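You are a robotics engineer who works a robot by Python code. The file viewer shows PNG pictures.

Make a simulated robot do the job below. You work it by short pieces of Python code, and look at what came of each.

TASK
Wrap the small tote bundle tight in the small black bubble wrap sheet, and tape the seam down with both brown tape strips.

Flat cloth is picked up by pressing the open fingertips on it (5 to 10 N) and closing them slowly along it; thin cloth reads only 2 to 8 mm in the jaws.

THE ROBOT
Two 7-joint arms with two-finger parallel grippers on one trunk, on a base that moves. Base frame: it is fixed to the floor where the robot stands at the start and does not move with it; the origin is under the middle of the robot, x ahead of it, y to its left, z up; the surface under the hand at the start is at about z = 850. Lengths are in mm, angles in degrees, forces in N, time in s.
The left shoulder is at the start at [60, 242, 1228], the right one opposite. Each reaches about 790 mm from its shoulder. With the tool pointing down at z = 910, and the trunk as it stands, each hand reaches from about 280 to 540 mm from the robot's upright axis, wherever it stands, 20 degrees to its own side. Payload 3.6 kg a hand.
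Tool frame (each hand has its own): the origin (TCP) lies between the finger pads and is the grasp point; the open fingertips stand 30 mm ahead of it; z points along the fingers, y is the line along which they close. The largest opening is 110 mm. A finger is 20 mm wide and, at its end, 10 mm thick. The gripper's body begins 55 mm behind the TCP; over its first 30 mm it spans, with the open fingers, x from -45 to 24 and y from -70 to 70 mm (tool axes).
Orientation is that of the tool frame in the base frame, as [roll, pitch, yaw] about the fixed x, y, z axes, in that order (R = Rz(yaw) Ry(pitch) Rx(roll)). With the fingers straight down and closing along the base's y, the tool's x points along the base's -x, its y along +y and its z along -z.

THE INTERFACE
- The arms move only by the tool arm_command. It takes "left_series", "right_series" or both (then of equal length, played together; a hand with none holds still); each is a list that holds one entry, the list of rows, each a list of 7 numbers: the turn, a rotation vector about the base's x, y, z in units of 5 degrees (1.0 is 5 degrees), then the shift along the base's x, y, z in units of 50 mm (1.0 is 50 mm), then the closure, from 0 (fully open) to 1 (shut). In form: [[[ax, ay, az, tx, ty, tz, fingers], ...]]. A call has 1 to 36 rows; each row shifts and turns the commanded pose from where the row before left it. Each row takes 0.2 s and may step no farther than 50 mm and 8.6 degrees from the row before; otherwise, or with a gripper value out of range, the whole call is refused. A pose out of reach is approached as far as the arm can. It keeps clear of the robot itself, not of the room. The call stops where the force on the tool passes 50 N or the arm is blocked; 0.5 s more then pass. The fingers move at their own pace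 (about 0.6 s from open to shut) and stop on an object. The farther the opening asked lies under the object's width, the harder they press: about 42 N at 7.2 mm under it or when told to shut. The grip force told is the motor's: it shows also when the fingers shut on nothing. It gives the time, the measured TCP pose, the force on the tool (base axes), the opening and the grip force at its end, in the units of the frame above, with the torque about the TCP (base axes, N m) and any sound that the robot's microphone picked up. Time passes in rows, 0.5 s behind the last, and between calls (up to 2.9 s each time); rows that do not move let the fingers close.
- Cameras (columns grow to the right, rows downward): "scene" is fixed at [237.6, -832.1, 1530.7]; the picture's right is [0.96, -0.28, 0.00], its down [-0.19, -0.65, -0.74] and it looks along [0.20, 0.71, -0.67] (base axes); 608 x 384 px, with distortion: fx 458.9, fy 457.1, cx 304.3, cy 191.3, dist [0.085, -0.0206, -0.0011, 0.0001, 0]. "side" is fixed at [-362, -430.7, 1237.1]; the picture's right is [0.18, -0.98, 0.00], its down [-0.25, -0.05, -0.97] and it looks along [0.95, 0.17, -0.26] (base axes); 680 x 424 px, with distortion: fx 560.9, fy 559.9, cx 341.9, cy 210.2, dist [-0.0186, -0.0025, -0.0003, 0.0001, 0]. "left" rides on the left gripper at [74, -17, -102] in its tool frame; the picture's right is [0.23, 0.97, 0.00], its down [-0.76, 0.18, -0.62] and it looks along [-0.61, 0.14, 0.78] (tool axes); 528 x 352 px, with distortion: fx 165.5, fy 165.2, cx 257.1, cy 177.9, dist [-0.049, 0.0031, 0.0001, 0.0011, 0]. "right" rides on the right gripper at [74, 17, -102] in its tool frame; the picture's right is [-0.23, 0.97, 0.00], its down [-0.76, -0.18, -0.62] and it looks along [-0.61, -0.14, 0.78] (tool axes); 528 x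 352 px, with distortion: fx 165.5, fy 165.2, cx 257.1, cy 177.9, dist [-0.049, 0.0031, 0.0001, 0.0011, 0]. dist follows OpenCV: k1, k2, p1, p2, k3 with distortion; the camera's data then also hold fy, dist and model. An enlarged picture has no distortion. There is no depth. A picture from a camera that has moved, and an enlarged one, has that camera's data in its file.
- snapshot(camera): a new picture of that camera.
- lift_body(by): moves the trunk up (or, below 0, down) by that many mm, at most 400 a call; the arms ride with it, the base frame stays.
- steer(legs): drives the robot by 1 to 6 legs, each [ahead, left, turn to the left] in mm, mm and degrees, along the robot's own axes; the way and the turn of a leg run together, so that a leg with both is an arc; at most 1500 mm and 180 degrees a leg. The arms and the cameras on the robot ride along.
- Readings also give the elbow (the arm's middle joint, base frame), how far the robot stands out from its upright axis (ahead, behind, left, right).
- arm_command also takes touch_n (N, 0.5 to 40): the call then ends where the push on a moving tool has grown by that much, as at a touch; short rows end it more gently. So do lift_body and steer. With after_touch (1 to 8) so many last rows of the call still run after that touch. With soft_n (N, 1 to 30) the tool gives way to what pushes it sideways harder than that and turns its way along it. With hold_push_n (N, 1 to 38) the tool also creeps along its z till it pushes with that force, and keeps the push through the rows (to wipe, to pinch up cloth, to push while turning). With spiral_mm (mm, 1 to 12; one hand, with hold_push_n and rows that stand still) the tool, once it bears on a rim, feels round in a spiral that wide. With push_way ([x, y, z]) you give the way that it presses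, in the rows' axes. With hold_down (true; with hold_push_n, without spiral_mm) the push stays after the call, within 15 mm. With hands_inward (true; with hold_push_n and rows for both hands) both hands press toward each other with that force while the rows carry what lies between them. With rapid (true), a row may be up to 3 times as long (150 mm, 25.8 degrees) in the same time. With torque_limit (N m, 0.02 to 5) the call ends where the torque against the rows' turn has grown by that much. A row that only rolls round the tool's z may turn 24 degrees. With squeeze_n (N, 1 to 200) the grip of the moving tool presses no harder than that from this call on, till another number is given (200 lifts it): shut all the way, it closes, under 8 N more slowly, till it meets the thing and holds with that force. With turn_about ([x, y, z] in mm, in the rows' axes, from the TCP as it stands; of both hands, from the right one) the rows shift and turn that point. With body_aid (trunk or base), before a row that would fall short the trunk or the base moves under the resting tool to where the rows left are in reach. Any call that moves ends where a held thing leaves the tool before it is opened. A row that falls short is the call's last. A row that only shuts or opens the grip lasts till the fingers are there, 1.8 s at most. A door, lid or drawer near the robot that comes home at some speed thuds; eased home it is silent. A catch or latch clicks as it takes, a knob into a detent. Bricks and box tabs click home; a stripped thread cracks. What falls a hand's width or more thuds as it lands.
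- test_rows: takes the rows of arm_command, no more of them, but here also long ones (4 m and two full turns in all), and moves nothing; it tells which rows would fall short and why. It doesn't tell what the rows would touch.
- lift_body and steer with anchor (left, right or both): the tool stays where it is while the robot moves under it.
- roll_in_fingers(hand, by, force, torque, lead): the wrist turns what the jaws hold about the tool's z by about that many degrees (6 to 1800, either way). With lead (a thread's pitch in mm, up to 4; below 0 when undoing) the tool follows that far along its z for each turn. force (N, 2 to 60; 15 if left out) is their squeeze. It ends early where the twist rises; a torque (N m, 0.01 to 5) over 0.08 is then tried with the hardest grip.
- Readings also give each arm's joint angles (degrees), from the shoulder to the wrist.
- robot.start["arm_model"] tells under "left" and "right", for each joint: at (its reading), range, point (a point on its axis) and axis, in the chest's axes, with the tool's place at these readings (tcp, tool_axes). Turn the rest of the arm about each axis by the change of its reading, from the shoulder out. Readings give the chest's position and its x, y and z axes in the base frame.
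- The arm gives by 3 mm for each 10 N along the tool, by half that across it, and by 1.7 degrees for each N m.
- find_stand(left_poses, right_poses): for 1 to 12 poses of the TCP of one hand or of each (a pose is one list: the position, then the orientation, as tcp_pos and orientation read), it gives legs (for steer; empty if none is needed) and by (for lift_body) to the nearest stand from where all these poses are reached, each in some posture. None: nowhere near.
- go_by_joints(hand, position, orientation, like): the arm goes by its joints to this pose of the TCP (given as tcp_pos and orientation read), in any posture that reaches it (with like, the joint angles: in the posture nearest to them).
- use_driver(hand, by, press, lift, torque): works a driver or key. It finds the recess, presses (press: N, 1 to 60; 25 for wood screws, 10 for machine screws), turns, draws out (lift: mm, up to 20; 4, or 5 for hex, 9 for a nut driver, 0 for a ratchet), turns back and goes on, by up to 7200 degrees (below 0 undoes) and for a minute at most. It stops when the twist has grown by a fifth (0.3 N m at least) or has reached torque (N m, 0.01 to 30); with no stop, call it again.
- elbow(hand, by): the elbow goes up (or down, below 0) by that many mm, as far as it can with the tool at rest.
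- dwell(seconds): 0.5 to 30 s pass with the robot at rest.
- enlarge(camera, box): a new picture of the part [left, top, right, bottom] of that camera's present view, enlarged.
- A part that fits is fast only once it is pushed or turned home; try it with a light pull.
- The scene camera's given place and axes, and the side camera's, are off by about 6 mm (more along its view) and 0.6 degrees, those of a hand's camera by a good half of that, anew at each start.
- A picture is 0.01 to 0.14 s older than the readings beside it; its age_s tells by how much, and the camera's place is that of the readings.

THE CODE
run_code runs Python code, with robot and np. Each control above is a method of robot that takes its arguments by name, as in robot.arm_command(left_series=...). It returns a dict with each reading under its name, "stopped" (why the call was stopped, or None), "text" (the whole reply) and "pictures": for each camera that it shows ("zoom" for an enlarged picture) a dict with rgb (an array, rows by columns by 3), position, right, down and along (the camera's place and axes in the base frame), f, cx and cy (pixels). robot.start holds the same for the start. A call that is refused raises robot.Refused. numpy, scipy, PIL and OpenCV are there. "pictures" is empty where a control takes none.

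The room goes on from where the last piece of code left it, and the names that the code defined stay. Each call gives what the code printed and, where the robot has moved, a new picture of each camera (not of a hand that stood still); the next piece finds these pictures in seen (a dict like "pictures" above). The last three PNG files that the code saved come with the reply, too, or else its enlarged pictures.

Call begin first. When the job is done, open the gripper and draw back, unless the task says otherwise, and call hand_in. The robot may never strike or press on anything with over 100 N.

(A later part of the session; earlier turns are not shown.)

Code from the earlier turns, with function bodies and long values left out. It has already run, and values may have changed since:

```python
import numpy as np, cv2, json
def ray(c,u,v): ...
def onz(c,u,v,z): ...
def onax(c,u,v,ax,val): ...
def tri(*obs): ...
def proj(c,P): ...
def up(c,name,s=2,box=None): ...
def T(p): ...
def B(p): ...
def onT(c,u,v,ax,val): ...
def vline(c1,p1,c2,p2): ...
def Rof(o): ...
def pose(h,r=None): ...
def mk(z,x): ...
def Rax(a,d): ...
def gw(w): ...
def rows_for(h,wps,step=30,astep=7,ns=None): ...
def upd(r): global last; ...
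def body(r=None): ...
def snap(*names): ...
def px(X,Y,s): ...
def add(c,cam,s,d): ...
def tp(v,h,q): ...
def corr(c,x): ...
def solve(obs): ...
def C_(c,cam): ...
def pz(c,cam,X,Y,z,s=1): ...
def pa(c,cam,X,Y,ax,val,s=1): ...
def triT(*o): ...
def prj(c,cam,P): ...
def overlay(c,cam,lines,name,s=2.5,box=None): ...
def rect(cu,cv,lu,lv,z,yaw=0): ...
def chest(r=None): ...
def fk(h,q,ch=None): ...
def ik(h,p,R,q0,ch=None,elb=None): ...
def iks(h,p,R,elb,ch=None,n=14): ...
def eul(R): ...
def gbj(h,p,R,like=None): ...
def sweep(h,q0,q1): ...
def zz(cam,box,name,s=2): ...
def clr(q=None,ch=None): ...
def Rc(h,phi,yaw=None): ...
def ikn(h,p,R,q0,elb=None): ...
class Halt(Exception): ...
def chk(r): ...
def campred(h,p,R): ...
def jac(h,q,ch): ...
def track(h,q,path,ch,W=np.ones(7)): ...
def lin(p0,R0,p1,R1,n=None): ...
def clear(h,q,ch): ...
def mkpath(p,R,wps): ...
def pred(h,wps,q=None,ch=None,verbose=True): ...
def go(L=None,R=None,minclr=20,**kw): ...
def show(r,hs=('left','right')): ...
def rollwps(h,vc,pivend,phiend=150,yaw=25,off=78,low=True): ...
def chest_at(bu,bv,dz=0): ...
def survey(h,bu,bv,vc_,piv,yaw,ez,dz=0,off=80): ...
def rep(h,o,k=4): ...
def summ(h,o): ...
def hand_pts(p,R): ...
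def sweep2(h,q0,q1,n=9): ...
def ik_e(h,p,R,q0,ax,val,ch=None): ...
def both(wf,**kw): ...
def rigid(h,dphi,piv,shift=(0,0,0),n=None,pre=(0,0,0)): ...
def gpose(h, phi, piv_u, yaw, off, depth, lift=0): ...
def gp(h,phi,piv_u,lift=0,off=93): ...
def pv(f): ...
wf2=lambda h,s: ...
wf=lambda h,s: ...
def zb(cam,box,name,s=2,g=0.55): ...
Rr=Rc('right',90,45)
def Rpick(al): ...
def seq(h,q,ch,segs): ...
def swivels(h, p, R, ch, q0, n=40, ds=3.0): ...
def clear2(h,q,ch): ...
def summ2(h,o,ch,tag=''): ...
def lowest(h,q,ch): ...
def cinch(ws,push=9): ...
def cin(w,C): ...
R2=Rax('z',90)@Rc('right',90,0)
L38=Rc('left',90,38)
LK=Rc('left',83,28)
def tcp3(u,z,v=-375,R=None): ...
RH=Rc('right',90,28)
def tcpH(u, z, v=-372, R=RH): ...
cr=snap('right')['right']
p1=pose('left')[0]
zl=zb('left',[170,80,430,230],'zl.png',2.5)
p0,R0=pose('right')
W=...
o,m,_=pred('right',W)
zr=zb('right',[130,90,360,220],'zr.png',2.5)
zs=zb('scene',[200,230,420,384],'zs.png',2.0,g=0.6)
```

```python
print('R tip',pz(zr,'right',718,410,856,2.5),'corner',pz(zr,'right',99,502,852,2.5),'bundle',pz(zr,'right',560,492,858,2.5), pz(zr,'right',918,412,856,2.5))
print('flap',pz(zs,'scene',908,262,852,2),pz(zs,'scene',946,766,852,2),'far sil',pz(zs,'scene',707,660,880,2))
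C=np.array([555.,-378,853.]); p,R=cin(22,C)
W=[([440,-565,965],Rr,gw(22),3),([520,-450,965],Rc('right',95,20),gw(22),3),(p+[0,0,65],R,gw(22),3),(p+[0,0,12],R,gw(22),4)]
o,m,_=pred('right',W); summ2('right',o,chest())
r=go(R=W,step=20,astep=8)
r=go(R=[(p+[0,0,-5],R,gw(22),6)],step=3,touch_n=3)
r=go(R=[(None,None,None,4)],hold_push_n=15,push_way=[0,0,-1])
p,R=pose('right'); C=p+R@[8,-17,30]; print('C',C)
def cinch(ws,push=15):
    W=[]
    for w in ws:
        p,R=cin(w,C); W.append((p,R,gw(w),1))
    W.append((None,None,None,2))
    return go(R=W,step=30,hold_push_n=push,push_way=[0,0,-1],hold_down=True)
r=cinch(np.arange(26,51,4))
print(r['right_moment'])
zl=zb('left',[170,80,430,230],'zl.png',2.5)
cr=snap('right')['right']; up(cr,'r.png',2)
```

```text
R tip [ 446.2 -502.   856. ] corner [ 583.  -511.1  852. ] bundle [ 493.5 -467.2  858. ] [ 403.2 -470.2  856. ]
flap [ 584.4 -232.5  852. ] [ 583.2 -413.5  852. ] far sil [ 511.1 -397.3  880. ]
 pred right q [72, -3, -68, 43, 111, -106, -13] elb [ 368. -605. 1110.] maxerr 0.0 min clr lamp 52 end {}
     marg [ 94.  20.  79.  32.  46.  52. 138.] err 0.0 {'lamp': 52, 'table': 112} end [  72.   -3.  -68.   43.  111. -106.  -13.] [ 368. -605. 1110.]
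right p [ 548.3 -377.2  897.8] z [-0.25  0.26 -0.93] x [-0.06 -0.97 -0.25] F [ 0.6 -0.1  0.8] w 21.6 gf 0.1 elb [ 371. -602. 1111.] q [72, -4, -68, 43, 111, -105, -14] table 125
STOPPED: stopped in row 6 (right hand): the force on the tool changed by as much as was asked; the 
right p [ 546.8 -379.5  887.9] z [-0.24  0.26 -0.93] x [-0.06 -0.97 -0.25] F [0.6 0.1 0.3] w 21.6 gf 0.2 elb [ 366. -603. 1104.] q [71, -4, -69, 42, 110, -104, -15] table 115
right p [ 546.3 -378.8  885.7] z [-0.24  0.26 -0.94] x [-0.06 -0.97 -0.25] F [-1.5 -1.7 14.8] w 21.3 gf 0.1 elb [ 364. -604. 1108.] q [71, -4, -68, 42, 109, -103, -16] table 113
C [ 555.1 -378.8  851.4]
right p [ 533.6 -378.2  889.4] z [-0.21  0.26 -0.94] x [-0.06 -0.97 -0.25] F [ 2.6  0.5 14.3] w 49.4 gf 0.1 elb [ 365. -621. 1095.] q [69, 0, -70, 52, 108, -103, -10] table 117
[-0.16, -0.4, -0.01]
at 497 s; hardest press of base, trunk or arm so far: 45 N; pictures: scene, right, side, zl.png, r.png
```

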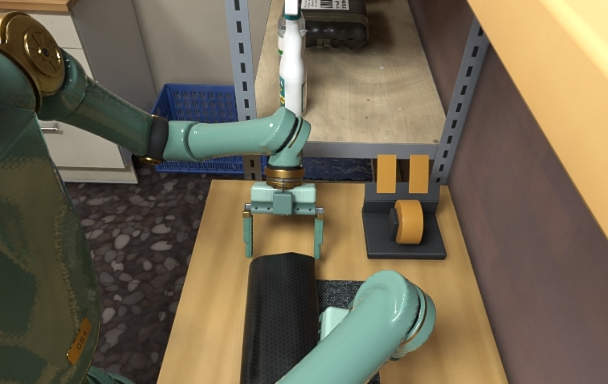

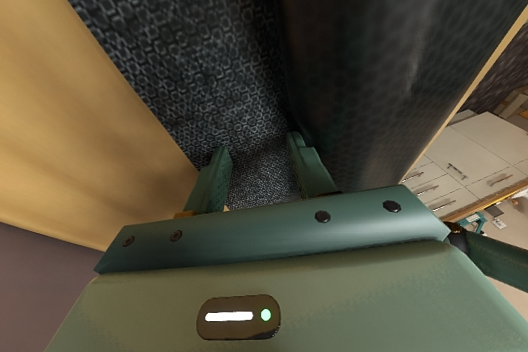

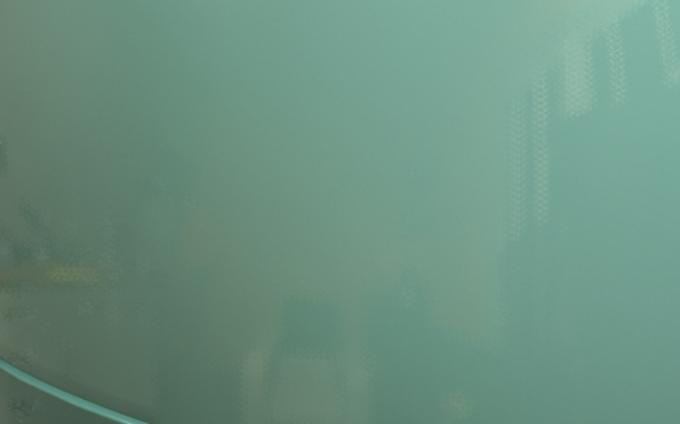

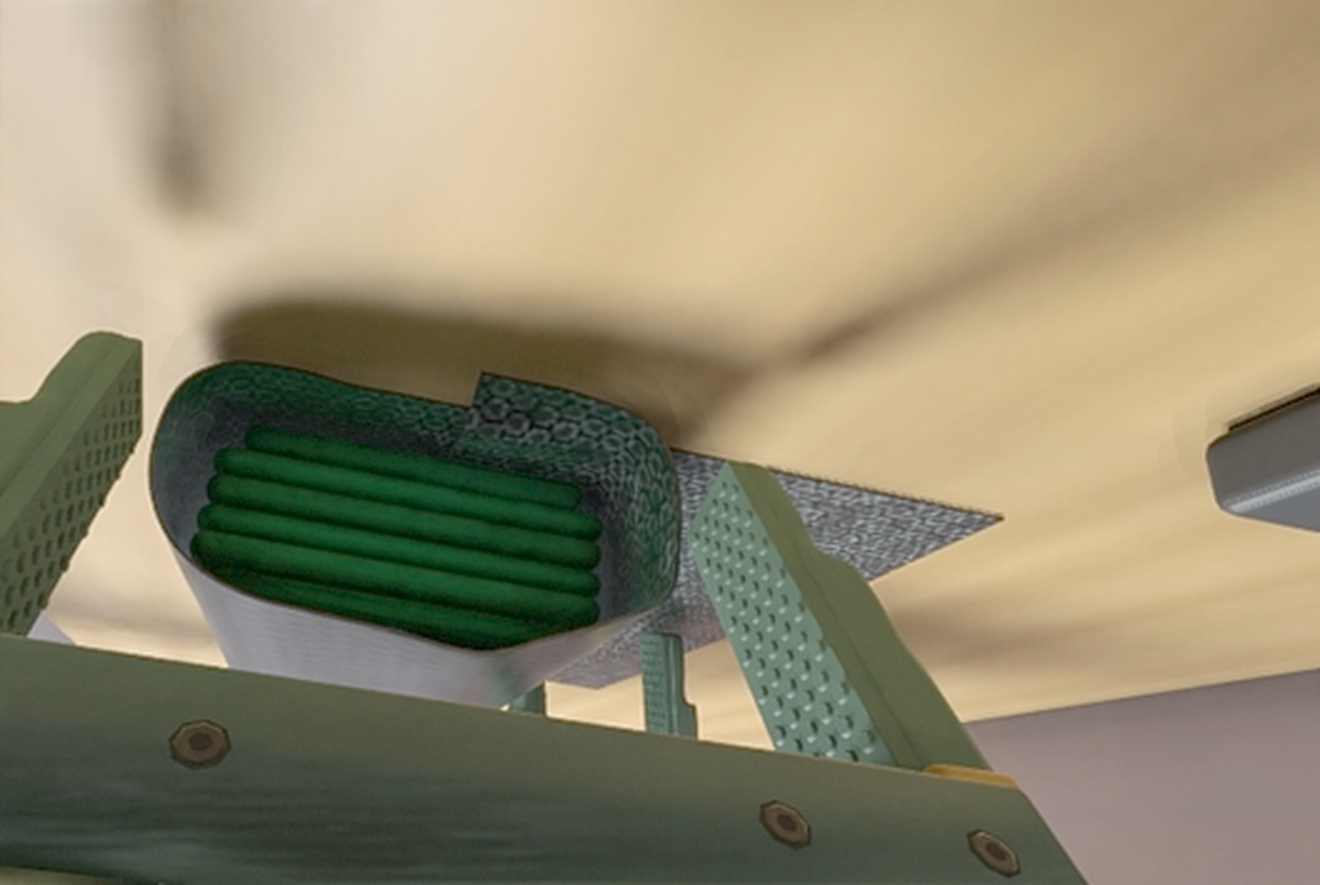

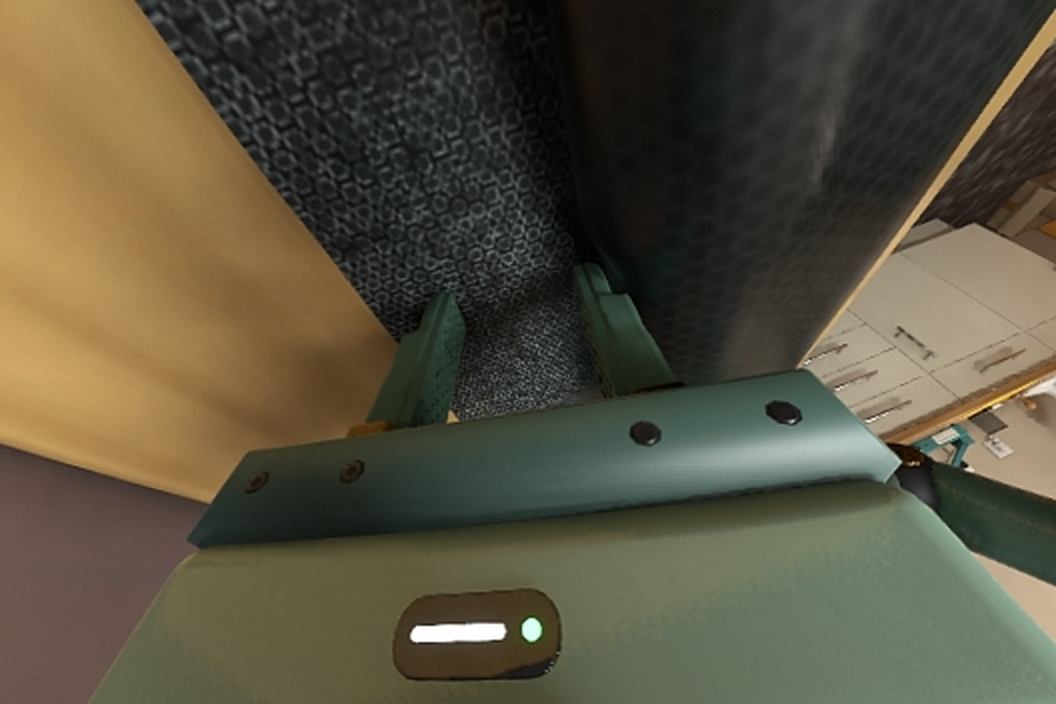

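```python
for w in (54,58,62):
    r=cinch([w]); d=w-r['right_grip_width']; print('deficit',round(d,1),r['right_moment'])
    if d>1.3: break
zl=zb('left',[170,80,430,230],'zl.png',2.5)
cr=snap('right')['right']; up(cr,'r.png',2)
zs=zb('scene',[200,230,420,384],'zs.png',2.0,g=0.6)
```

```text
right p [ 528.8 -378.7  890.9] z [-0.21  0.26 -0.94] x [-0.06 -0.97 -0.25] F [ 3.6  0.3 15.7] w 53.8 gf 0.1 elb [ 361. -630. 1092.] q [69, 1, -70, 55, 108, -103, -8] table 117
deficit 0.2 [-0.15, -0.5, -0.01]
right p [ 528.3 -380.2  889.2] z [-0.21  0.26 -0.94] x [-0.05 -0.96 -0.26] F [ 2.5 -0.  15.9] w 57.1 gf 0.0 elb [ 361. -631. 1092.] q [68, 2, -70, 56, 108, -102, -8] table 116
deficit 0.9 [-0.15, -0.53, -0.03]
right p [ 525.4 -377.2  889.9] z [-0.19  0.25 -0.95] x [-0.05 -0.97 -0.25] F [ 3.8 -0.4 15.5] w 60.3 gf 0.2 elb [ 360. -633. 1092.] q [68, 2, -70, 58, 106, -102, -6] table 117
deficit 1.7 [-0.09, -0.25, -0.01]
at 499 s; hardest press of base, trunk or arm so far: 45 N; pictures: scene, right, side, zl.png, r.png, zs.png
```

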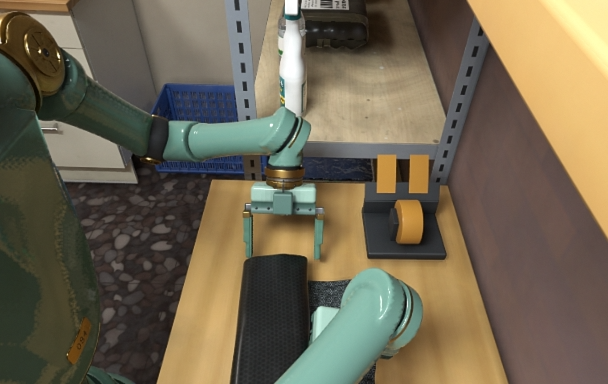

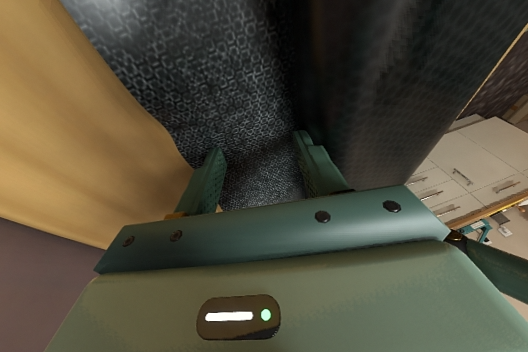

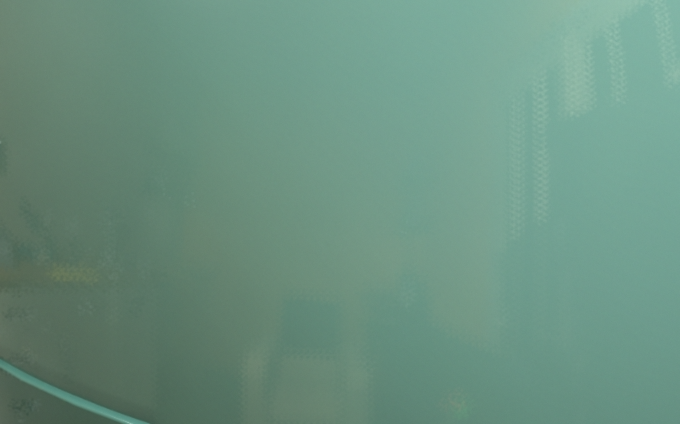

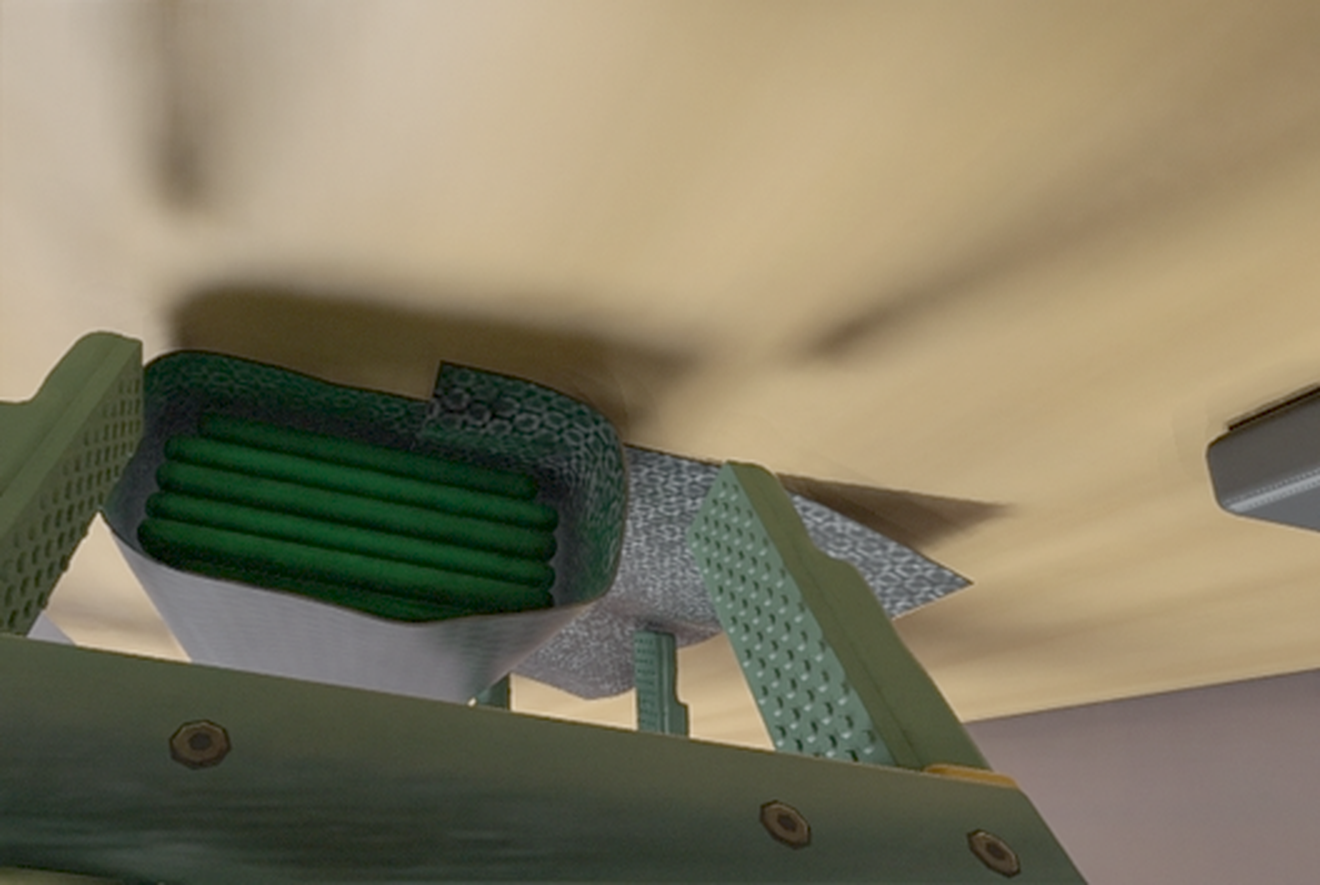

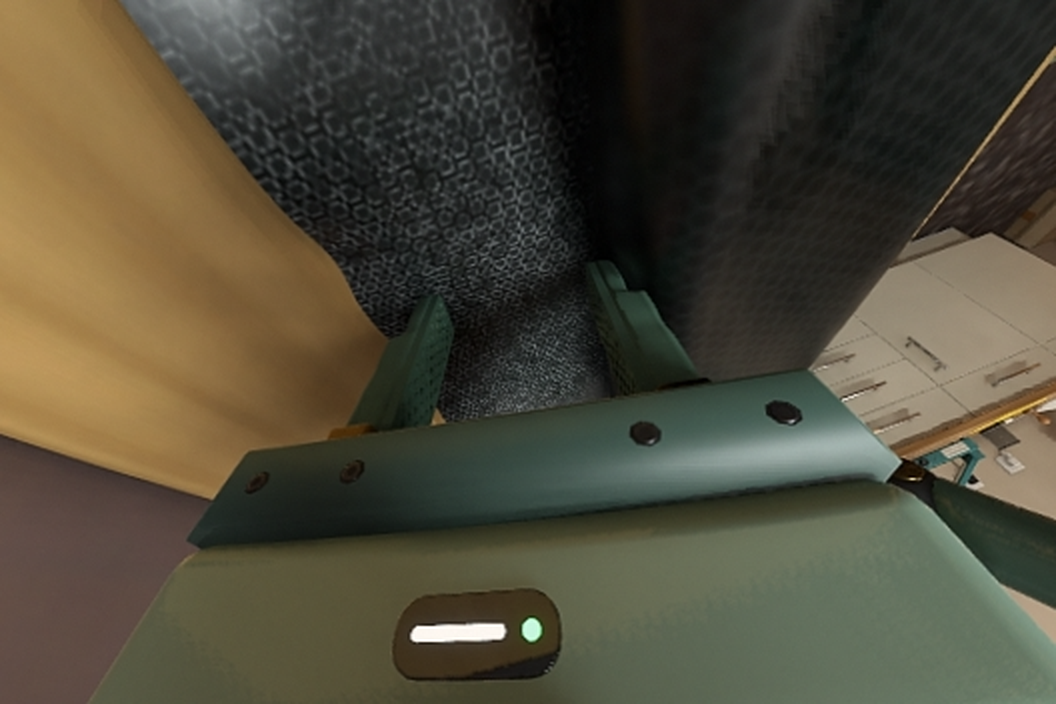

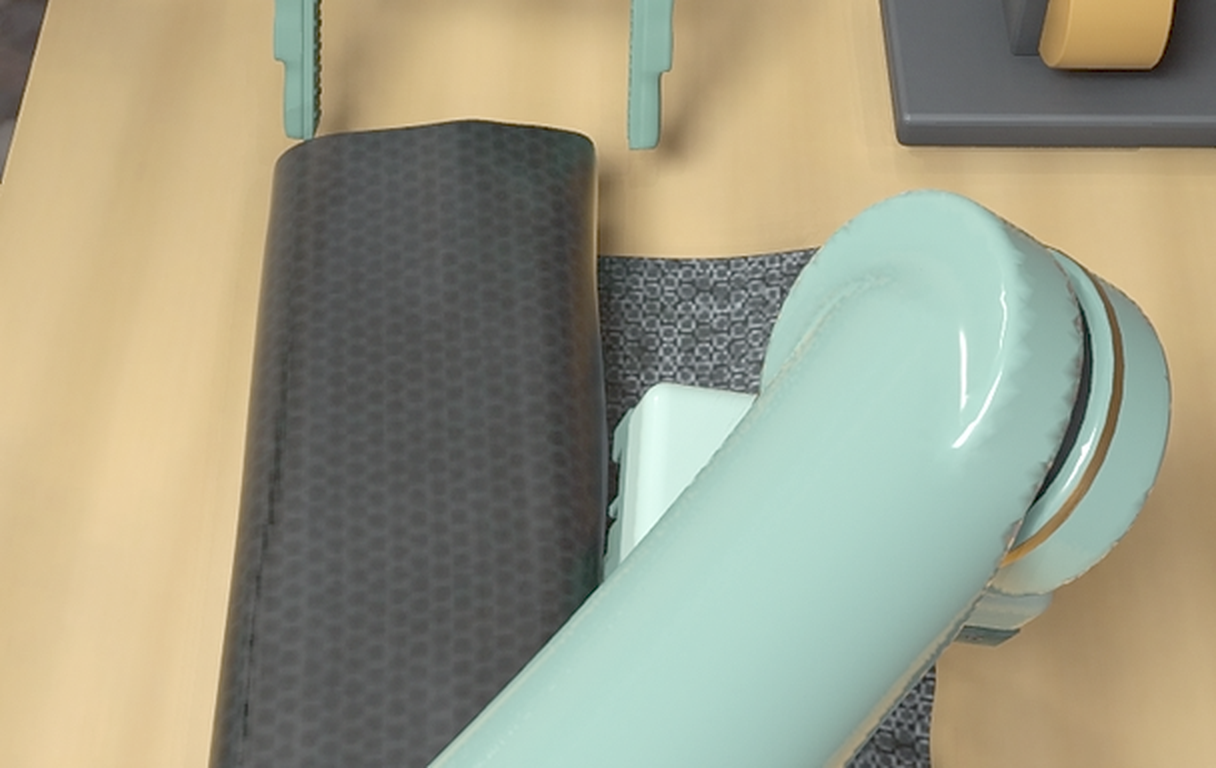

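```python
print('near silhouette',[pz(zs,'scene',*p,885,2).round(1) for p in [(274,180),(252,400),(230,590),(210,766)]])
print('L bundle', pz(zl,'left',198,415,856,2.5), pz(zl,'left',537,480,858,2.5),'tip',pz(zl,'left',441,362,856,2.5))
W=[([415,-200,958],Rc('left',88,24),1.0,3),([386,-333,962],LK,1.0,3),([386,-333,944],LK,1.0,2)]
o,m,_=pred('left',W); summ2('left',o,chest())
r=go(L=W,step=20)
r=go(L=[([386,-333,927],LK,1.0,6)],step=3,touch_n=3)
r=go(L=[(None,None,None,5)],hold_push_n=18,push_way=[0,0,-1],hold_down=True)
show(r); print(r['right_moment'])
p0,R0=pose('right')
W=[(p0+[3,0,8],None,gw(48),2),(p0+[12,0,45],None,gw(40),2),([570,-380,940],Rc('right',90,0),gw(40),3),([590,-378,930],R2,gw(70),3),([596,-378,905],R2,gw(70),3),(None,None,None,2)]
o,m,_=pred('right',W); summ2('right',o,chest())
go(R=W,test=True,step=20,astep=8)
```

```text
near silhouette [array([ 361.9, -230.8,  885. ]), array([ 366.4, -318.3,  885. ]), array([ 368.8, -383.3,  885. ]), array([ 370.8, -436.5,  885. ])]
L bundle [ 374.3 -250.4  856. ] [ 461.9 -244.8  858. ] tip [ 427.6 -204.6  856. ]
 pred left q [26, 23, -34, 127, 92, -123, 8] elb [200. -60. 960.] maxerr 0.0 min clr shelf 32 end {'table': 73}
     marg [ 89.  46. 112.  15.  51.  39. 159.] err 0.0 {'upright': 32, 'upboard': 144, 'table': 73} end [  26.   23.  -34.  127.   92. -123.    8.] [200. -60. 960.]
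left p [ 385.4 -331.7  943.8] z [ 0.11 -0.47 -0.88] x [ 0.05  0.88 -0.46] F [ 0.5  0.9 -0.2] w 0.0 gf 32.5 elb [201. -60. 960.] q [26, 23, -34, 128, 92, -123, 8] table 73
STOPPED: stopped in row 6 (left hand): the force on the tool changed by as much as was asked; the c
left p [ 386.1 -333.8  934.9] z [ 0.1  -0.47 -0.88] x [ 0.06  0.88 -0.46] F [-0.1 -0.7  1.2] w 0.0 gf 32.6 elb [193. -61. 957.] q [25, 23, -34, 126, 90, -122, 6] table 73
left p [ 383.9 -334.5  931.8] z [ 0.1  -0.48 -0.87] x [ 0.06  0.88 -0.47] F [-3.  -0.  18.8] w 0.0 gf 32.7 elb [192. -62. 957.] q [24, 23, -33, 126, 90, -121, 4] table 75
left p [ 383.9 -334.5  931.8] z [ 0.1  -0.48 -0.87] x [ 0.06  0.88 -0.47] F [-3.  -0.  18.8] w 0.0 gf 32.7 elb [192. -62. 957.] q [24, 23, -33, 126, 90, -121, 4] table 75
right p [ 523.3 -377.   889.9] z [-0.19  0.26 -0.95] x [-0.05 -0.97 -0.25] F [ 4.5 -0.5 14.1] w 60.6 gf 0.1 elb [ 362. -636. 1088.] q [68, 2, -70, 58, 107, -102, -7] table 118
[-0.07, -0.18, 0.04]
 pred right q [78, -16, -72, 23, 92, -99, -111] elb [ 358. -534. 1147.] maxerr 0.0 min clr table 126 end {}
     marg [92.  7. 71. 21. 52. 55. 61.] err 0.0 {'lamp': 280, 'table': 126} end [  78.  -16.  -72.   23.   92.  -99. -111.] [ 358. -534. 1147.]
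every row is in reach
at 505 s; hardest press of base, trunk or arm so far: 45 N; pictures: scene, left, side
```

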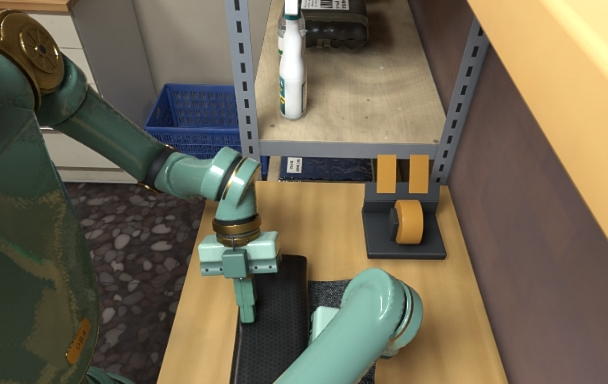

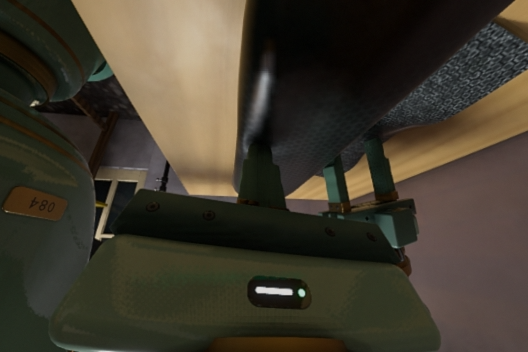

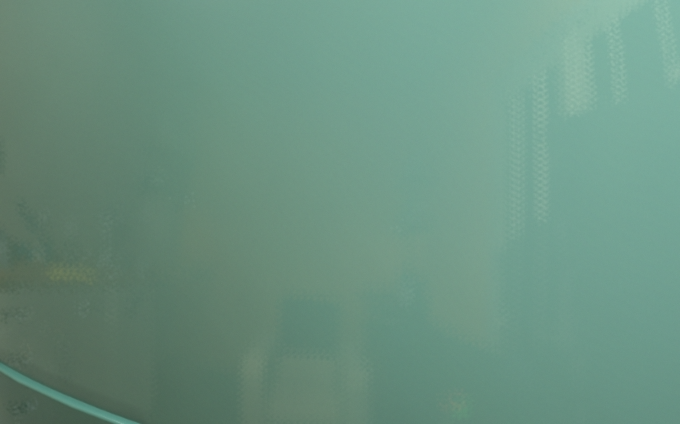

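```python
R3=Rax('v',-5)@R2
W=[(p0+[3,0,8],None,gw(48),2),(p0+[12,0,45],None,gw(40),2),([570,-380,940],Rc('right',88,0),gw(40),3),([588,-376,930],R3,gw(70),3),([592,-376,905],R3,gw(70),3),(None,None,None,2)]
r=go(R=W,step=20,astep=8); show(r)
cl=snap('left')['left']; up(cl,'l.png',2)
cr=snap('right')['right']; up(cr,'r.png',2)
```

```text
right p [ 591.4 -377.5  898. ] z [ 0.09 -0.01 -1.  ] x [ 1.   -0.01  0.09] F [-0.3  0.3 -0.5] w 70.6 gf 0.1 elb [ 365. -571. 1121.] q [74, -9, -73, 41, 87, -100, -100] table 132
left p [ 384.5 -334.6  931.6] z [ 0.1  -0.48 -0.87] x [ 0.06  0.88 -0.47] F [-2.1  0.5 18.1] w 0.0 gf 32.4 elb [192. -62. 957.] q [24, 23, -33, 126, 90, -121, 4] table 74
right p [ 591.4 -377.5  898. ] z [ 0.09 -0.01 -1.  ] x [ 1.   -0.01  0.09] F [-0.3  0.3 -0.5] w 70.6 gf 0.1 elb [ 365. -571. 1121.] q [74, -9, -73, 41, 87, -100, -100] table 132
at 510 s; hardest press of base, trunk or arm so far: 45 N; pictures: scene, right, side, l.png, r.png
```

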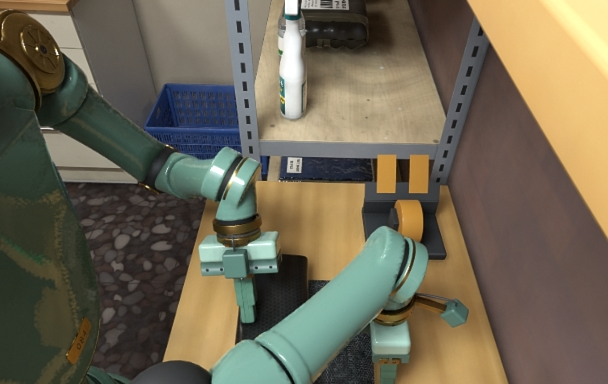

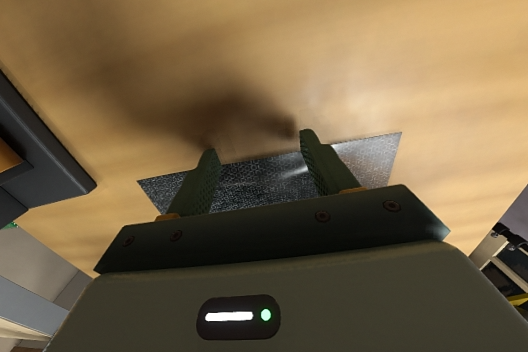

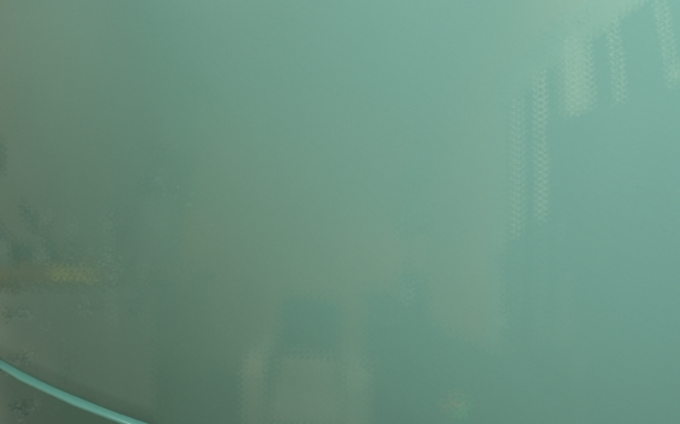

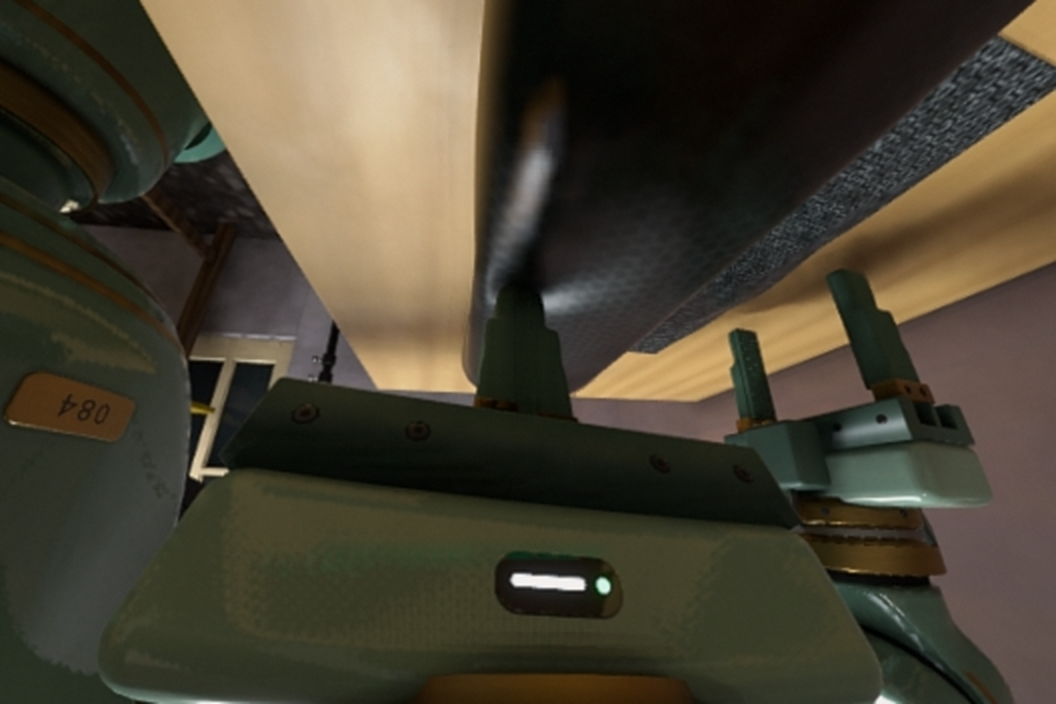

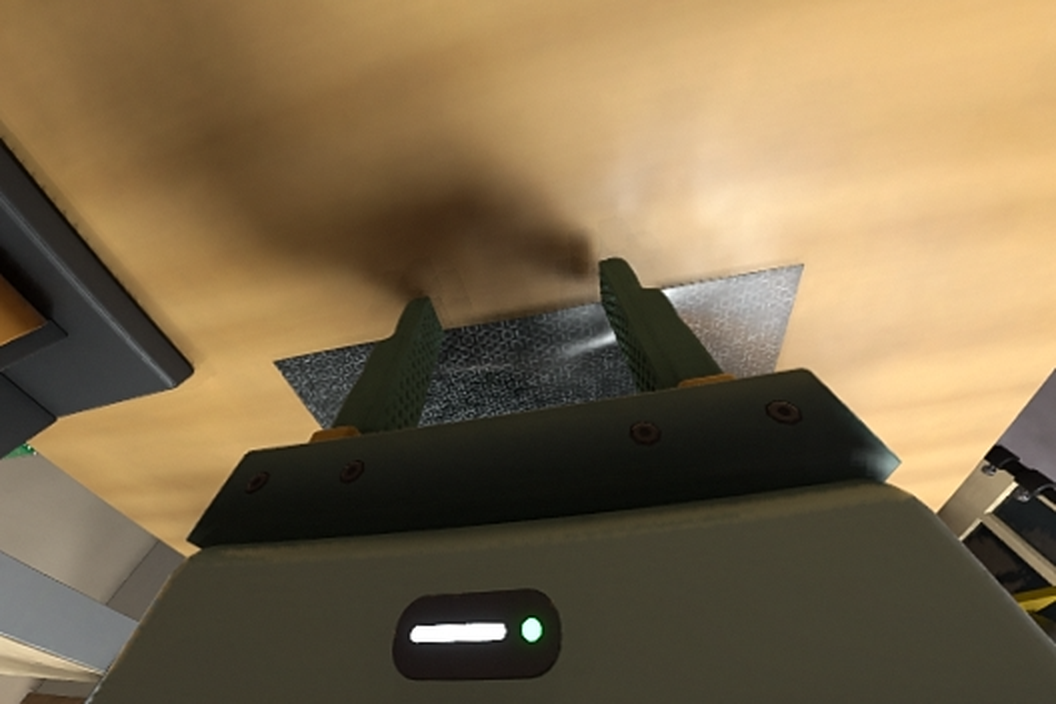

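```python
e1,e2=pz(cr,'right',274,361,852,2),pz(cr,'right',803,264,852,2); print(e1,e2)
ue=(e1[0]+e2[0])/2; yw=np.degrees(np.arctan2(e2[0]-e1[0],e1[1]-e2[1])); print(ue,yw)
R3=Rax('z',yw)@Rax('v',-4)@R2
r=go(R=[(tcp3(ue+5,858),R3,gw(70),2)],step=10)
r=go(R=[(tcp3(ue+5,845),R3,gw(70),5)],step=3,touch_n=2)
p0=pose('right')[0]
r=go(R=[(None,None,None,2),([tcp3(ue-11,850)[0],p0[1],p0[2]],R3,gw(70),8),(None,None,None,1)],step=3,hold_push_n=2,push_way=[0,0,-1])
cr=snap('right')['right']; up(cr,'r0.png',2)
hu=468; Lf=ue-hu
W=[(tcp3(hu+(Lf-d)*np.cos(np.radians(b)),850+(Lf-d)*np.sin(np.radians(b))),R3,gw(70),2) for b,d in [(4,12),(10,13),(18,13),(27,14),(36,14),(45,14),(54,15)]]
r=go(R=W,step=7); show(r)
cl=snap('left')['left']; up(cl,'l.png',2)
cr=snap('right')['right']; up(cr,'r.png',2)
```

```text
[ 580.3 -236.4  852. ] [ 576.8 -513.4  852. ]
578.5780153899932 -0.7210619280222614
right p [ 590.3 -374.   888.5] z [ 0.07 -0.   -1.  ] x [ 1.   -0.01  0.07] F [ 1.2 -0.2  0.3] w 70.6 gf 0.0 elb [ 363. -561. 1120.] q [74, -11, -73, 37, 87, -98, -103] table 123
STOPPED: stopped in row 5 (right hand): the force on the tool changed by as much as was asked; the 
right p [ 590.8 -375.4  880.8] z [ 0.07 -0.   -1.  ] x [ 1.   -0.01  0.07] F [-0.1  0.5  0.3] w 70.6 gf 0.0 elb [ 360. -557. 1118.] q [73, -12, -73, 35, 86, -96, -104] table 115
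right p [ 575.3 -374.7  880.5] z [ 0.06 -0.   -1.  ] x [ 1.   -0.01  0.06] F [-0.3 -0.2  3.8] w 60.4 gf 0.1 elb [ 362. -576. 1109.] q [72, -8, -73, 43, 87, -100, -99] table 115
right p [ 533.3 -375.1  956.8] z [ 0.07 -0.   -1.  ] x [ 1.   -0.01  0.07] F [-0.4 -0.8 -0.8] w 70.3 gf 0.1 elb [ 373. -624. 1125.] q [75, 1, -74, 70, 100, -117, -75] table 191
left p [ 384.5 -334.6  931.6] z [ 0.1  -0.47 -0.87] x [ 0.06  0.88 -0.47] F [-1.5  0.7 17.4] w 0.0 gf 32.4 elb [192. -62. 957.] q [24, 23, -33, 126, 90, -121, 4] table 74
right p [ 533.3 -375.1  956.8] z [ 0.07 -0.   -1.  ] x [ 1.   -0.01  0.07] F [-0.4 -0.8 -0.8] w 70.3 gf 0.1 elb [ 373. -624. 1125.] q [75, 1, -74, 70, 100, -117, -75] table 191
at 520 s; hardest press of base, trunk or arm so far: 45 N; pictures: scene, right, side, r0.png, l.png, r.png
```

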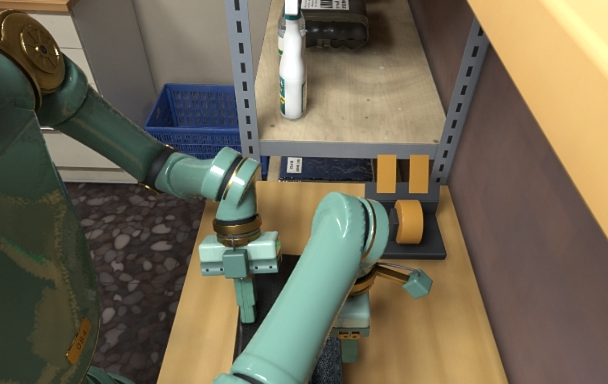

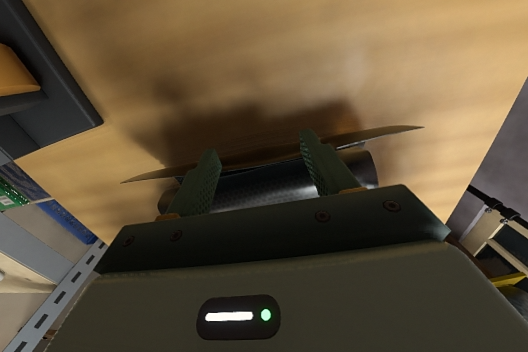

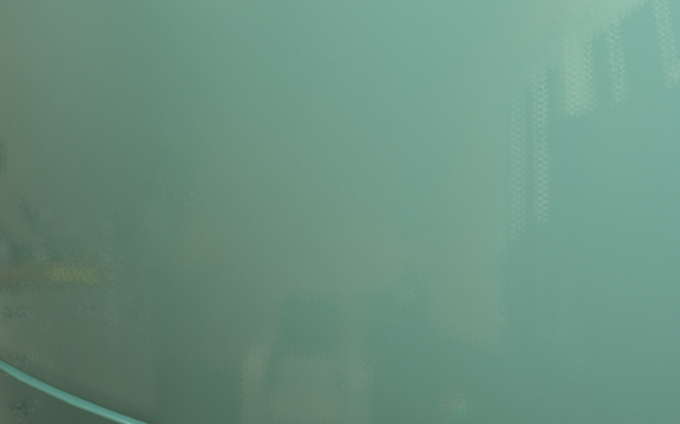

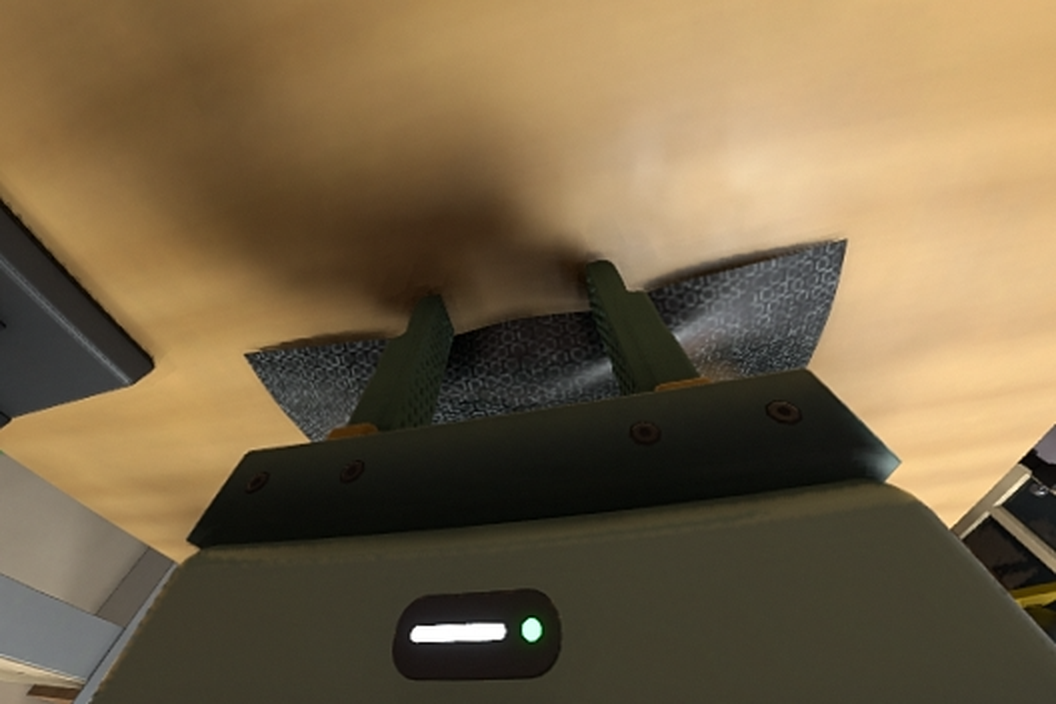

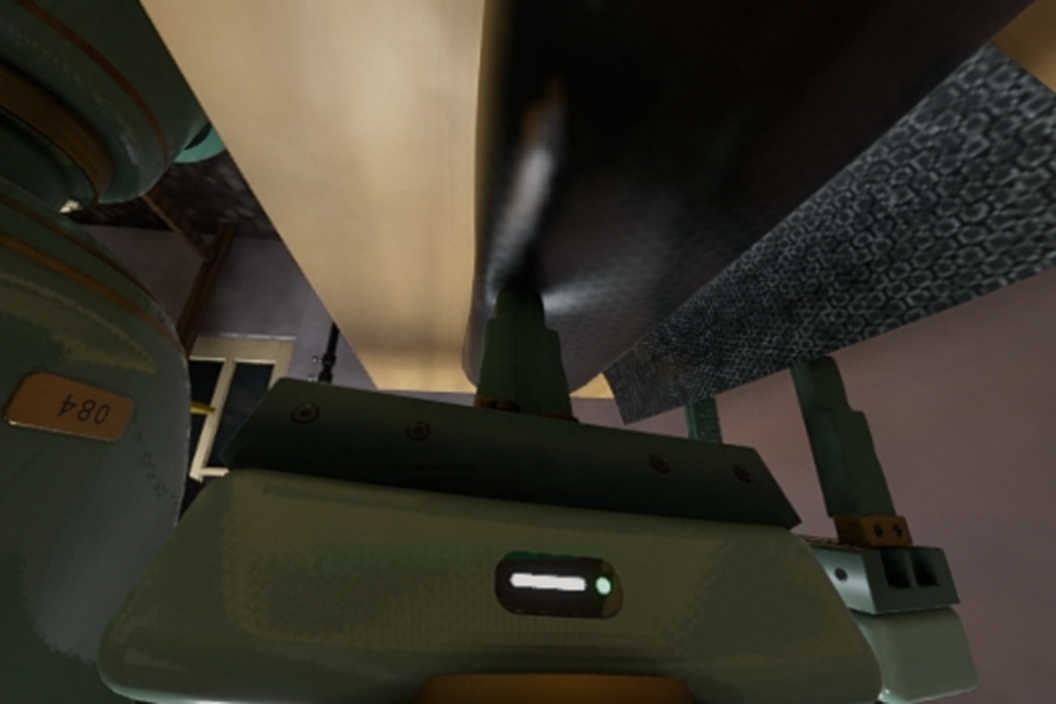

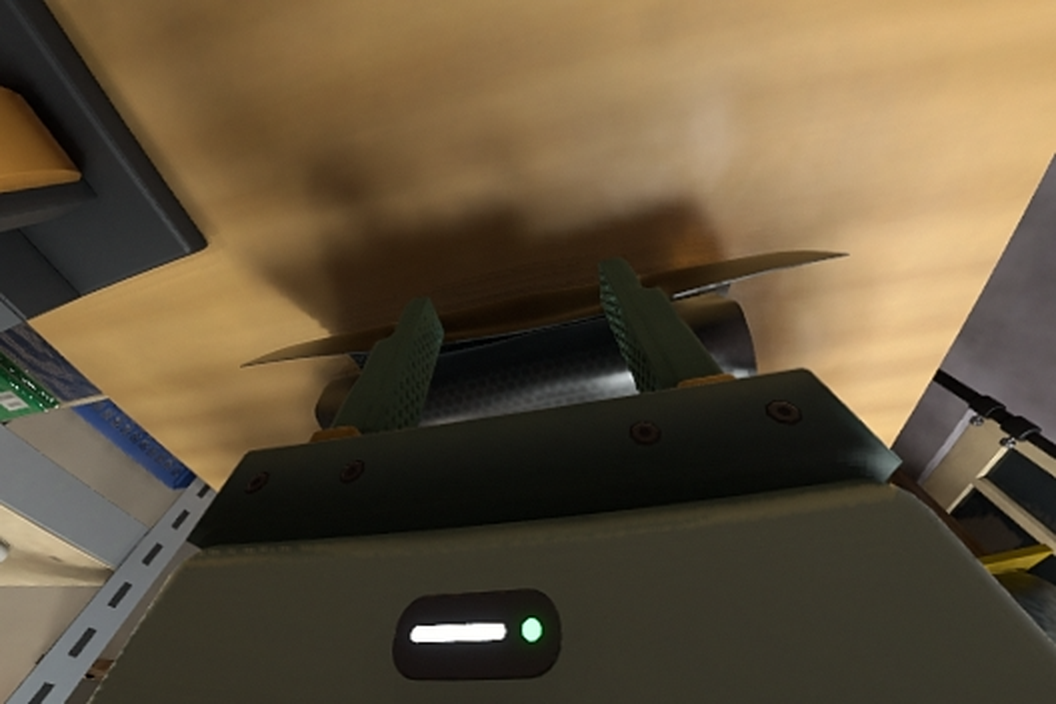

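```python
W=[(tcp3(508,918),R3,gw(70),3),(tcp3(500,905),R3,gw(70),3),(tcp3(498,899,-372),R3,1.0,4),(tcpH(499,897),RH,1.0,10)]
o,m,_=pred('right',W); summ2('right',o,chest())
go(R=W,test=True,step=8,astep=7)
r=go(R=W,step=8,astep=7)
r=go(R=[(tcpH(470,894),RH,1.0,8)],step=3,touch_n=2.5); show(r)
cl=snap('left')['left']; up(cl,'l.png',2)
cr=snap('right')['right']; up(cr,'r.png',2)
zs=zb('scene',[200,230,420,384],'zs.png',2.0,g=0.6)
```

```text
pred right q [62, 14, -65, 84, 96, -89, -5] elb [ 342. -702. 1066.] maxerr 0.0 min clr table 147 end {}
     marg [ 96.  25.  71.  60.  62.  47. 100.] err 0.0 {'lamp': 250, 'table': 147} end [ 62.  14. -65.  84.  96. -89.  -5.] [ 342. -702. 1066.]
every row is in reach
right p [ 509.6 -378.4  929.5] z [-0.    0.47 -0.88] x [-0.01 -0.88 -0.47] F [ 0.7  0.1 -1.1] w 0.0 gf 30.6 elb [ 345. -704. 1068.] q [63, 15, -66, 84, 96, -89, -4] table 148
STOPPED: stopped in row 9 (right hand): the force on the tool changed by as much as was asked; the 
right p [ 488.1 -378.6  927.1] z [ 0.    0.47 -0.88] x [-0.   -0.88 -0.47] F [0.5 0.3 0. ] w 0.0 gf 31.2 elb [ 341. -714. 1063.] q [61, 17, -67, 90, 94, -88, -1] table 145
STOPPED: stopped in row 9 (right hand): the force on the tool changed by as much as was asked; the 
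left p [ 384.4 -334.6  931.6] z [ 0.1  -0.47 -0.87] x [ 0.06  0.88 -0.47] F [-2.  -0.3 17.7] w 0.0 gf 32.4 elb [192. -62. 957.] q [24, 23, -33, 126, 90, -121, 4] table 74
right p [ 488.1 -378.6  927.1] z [ 0.    0.47 -0.88] x [-0.   -0.88 -0.47] F [0.5 0.3 0. ] w 0.0 gf 31.2 elb [ 341. -714. 1063.] q [61, 17, -67, 90, 94, -88, -1] table 145
at 527 s; hardest press of base, trunk or arm so far: 45 N; pictures: scene, right, side, l.png, r.png, zs.png
```

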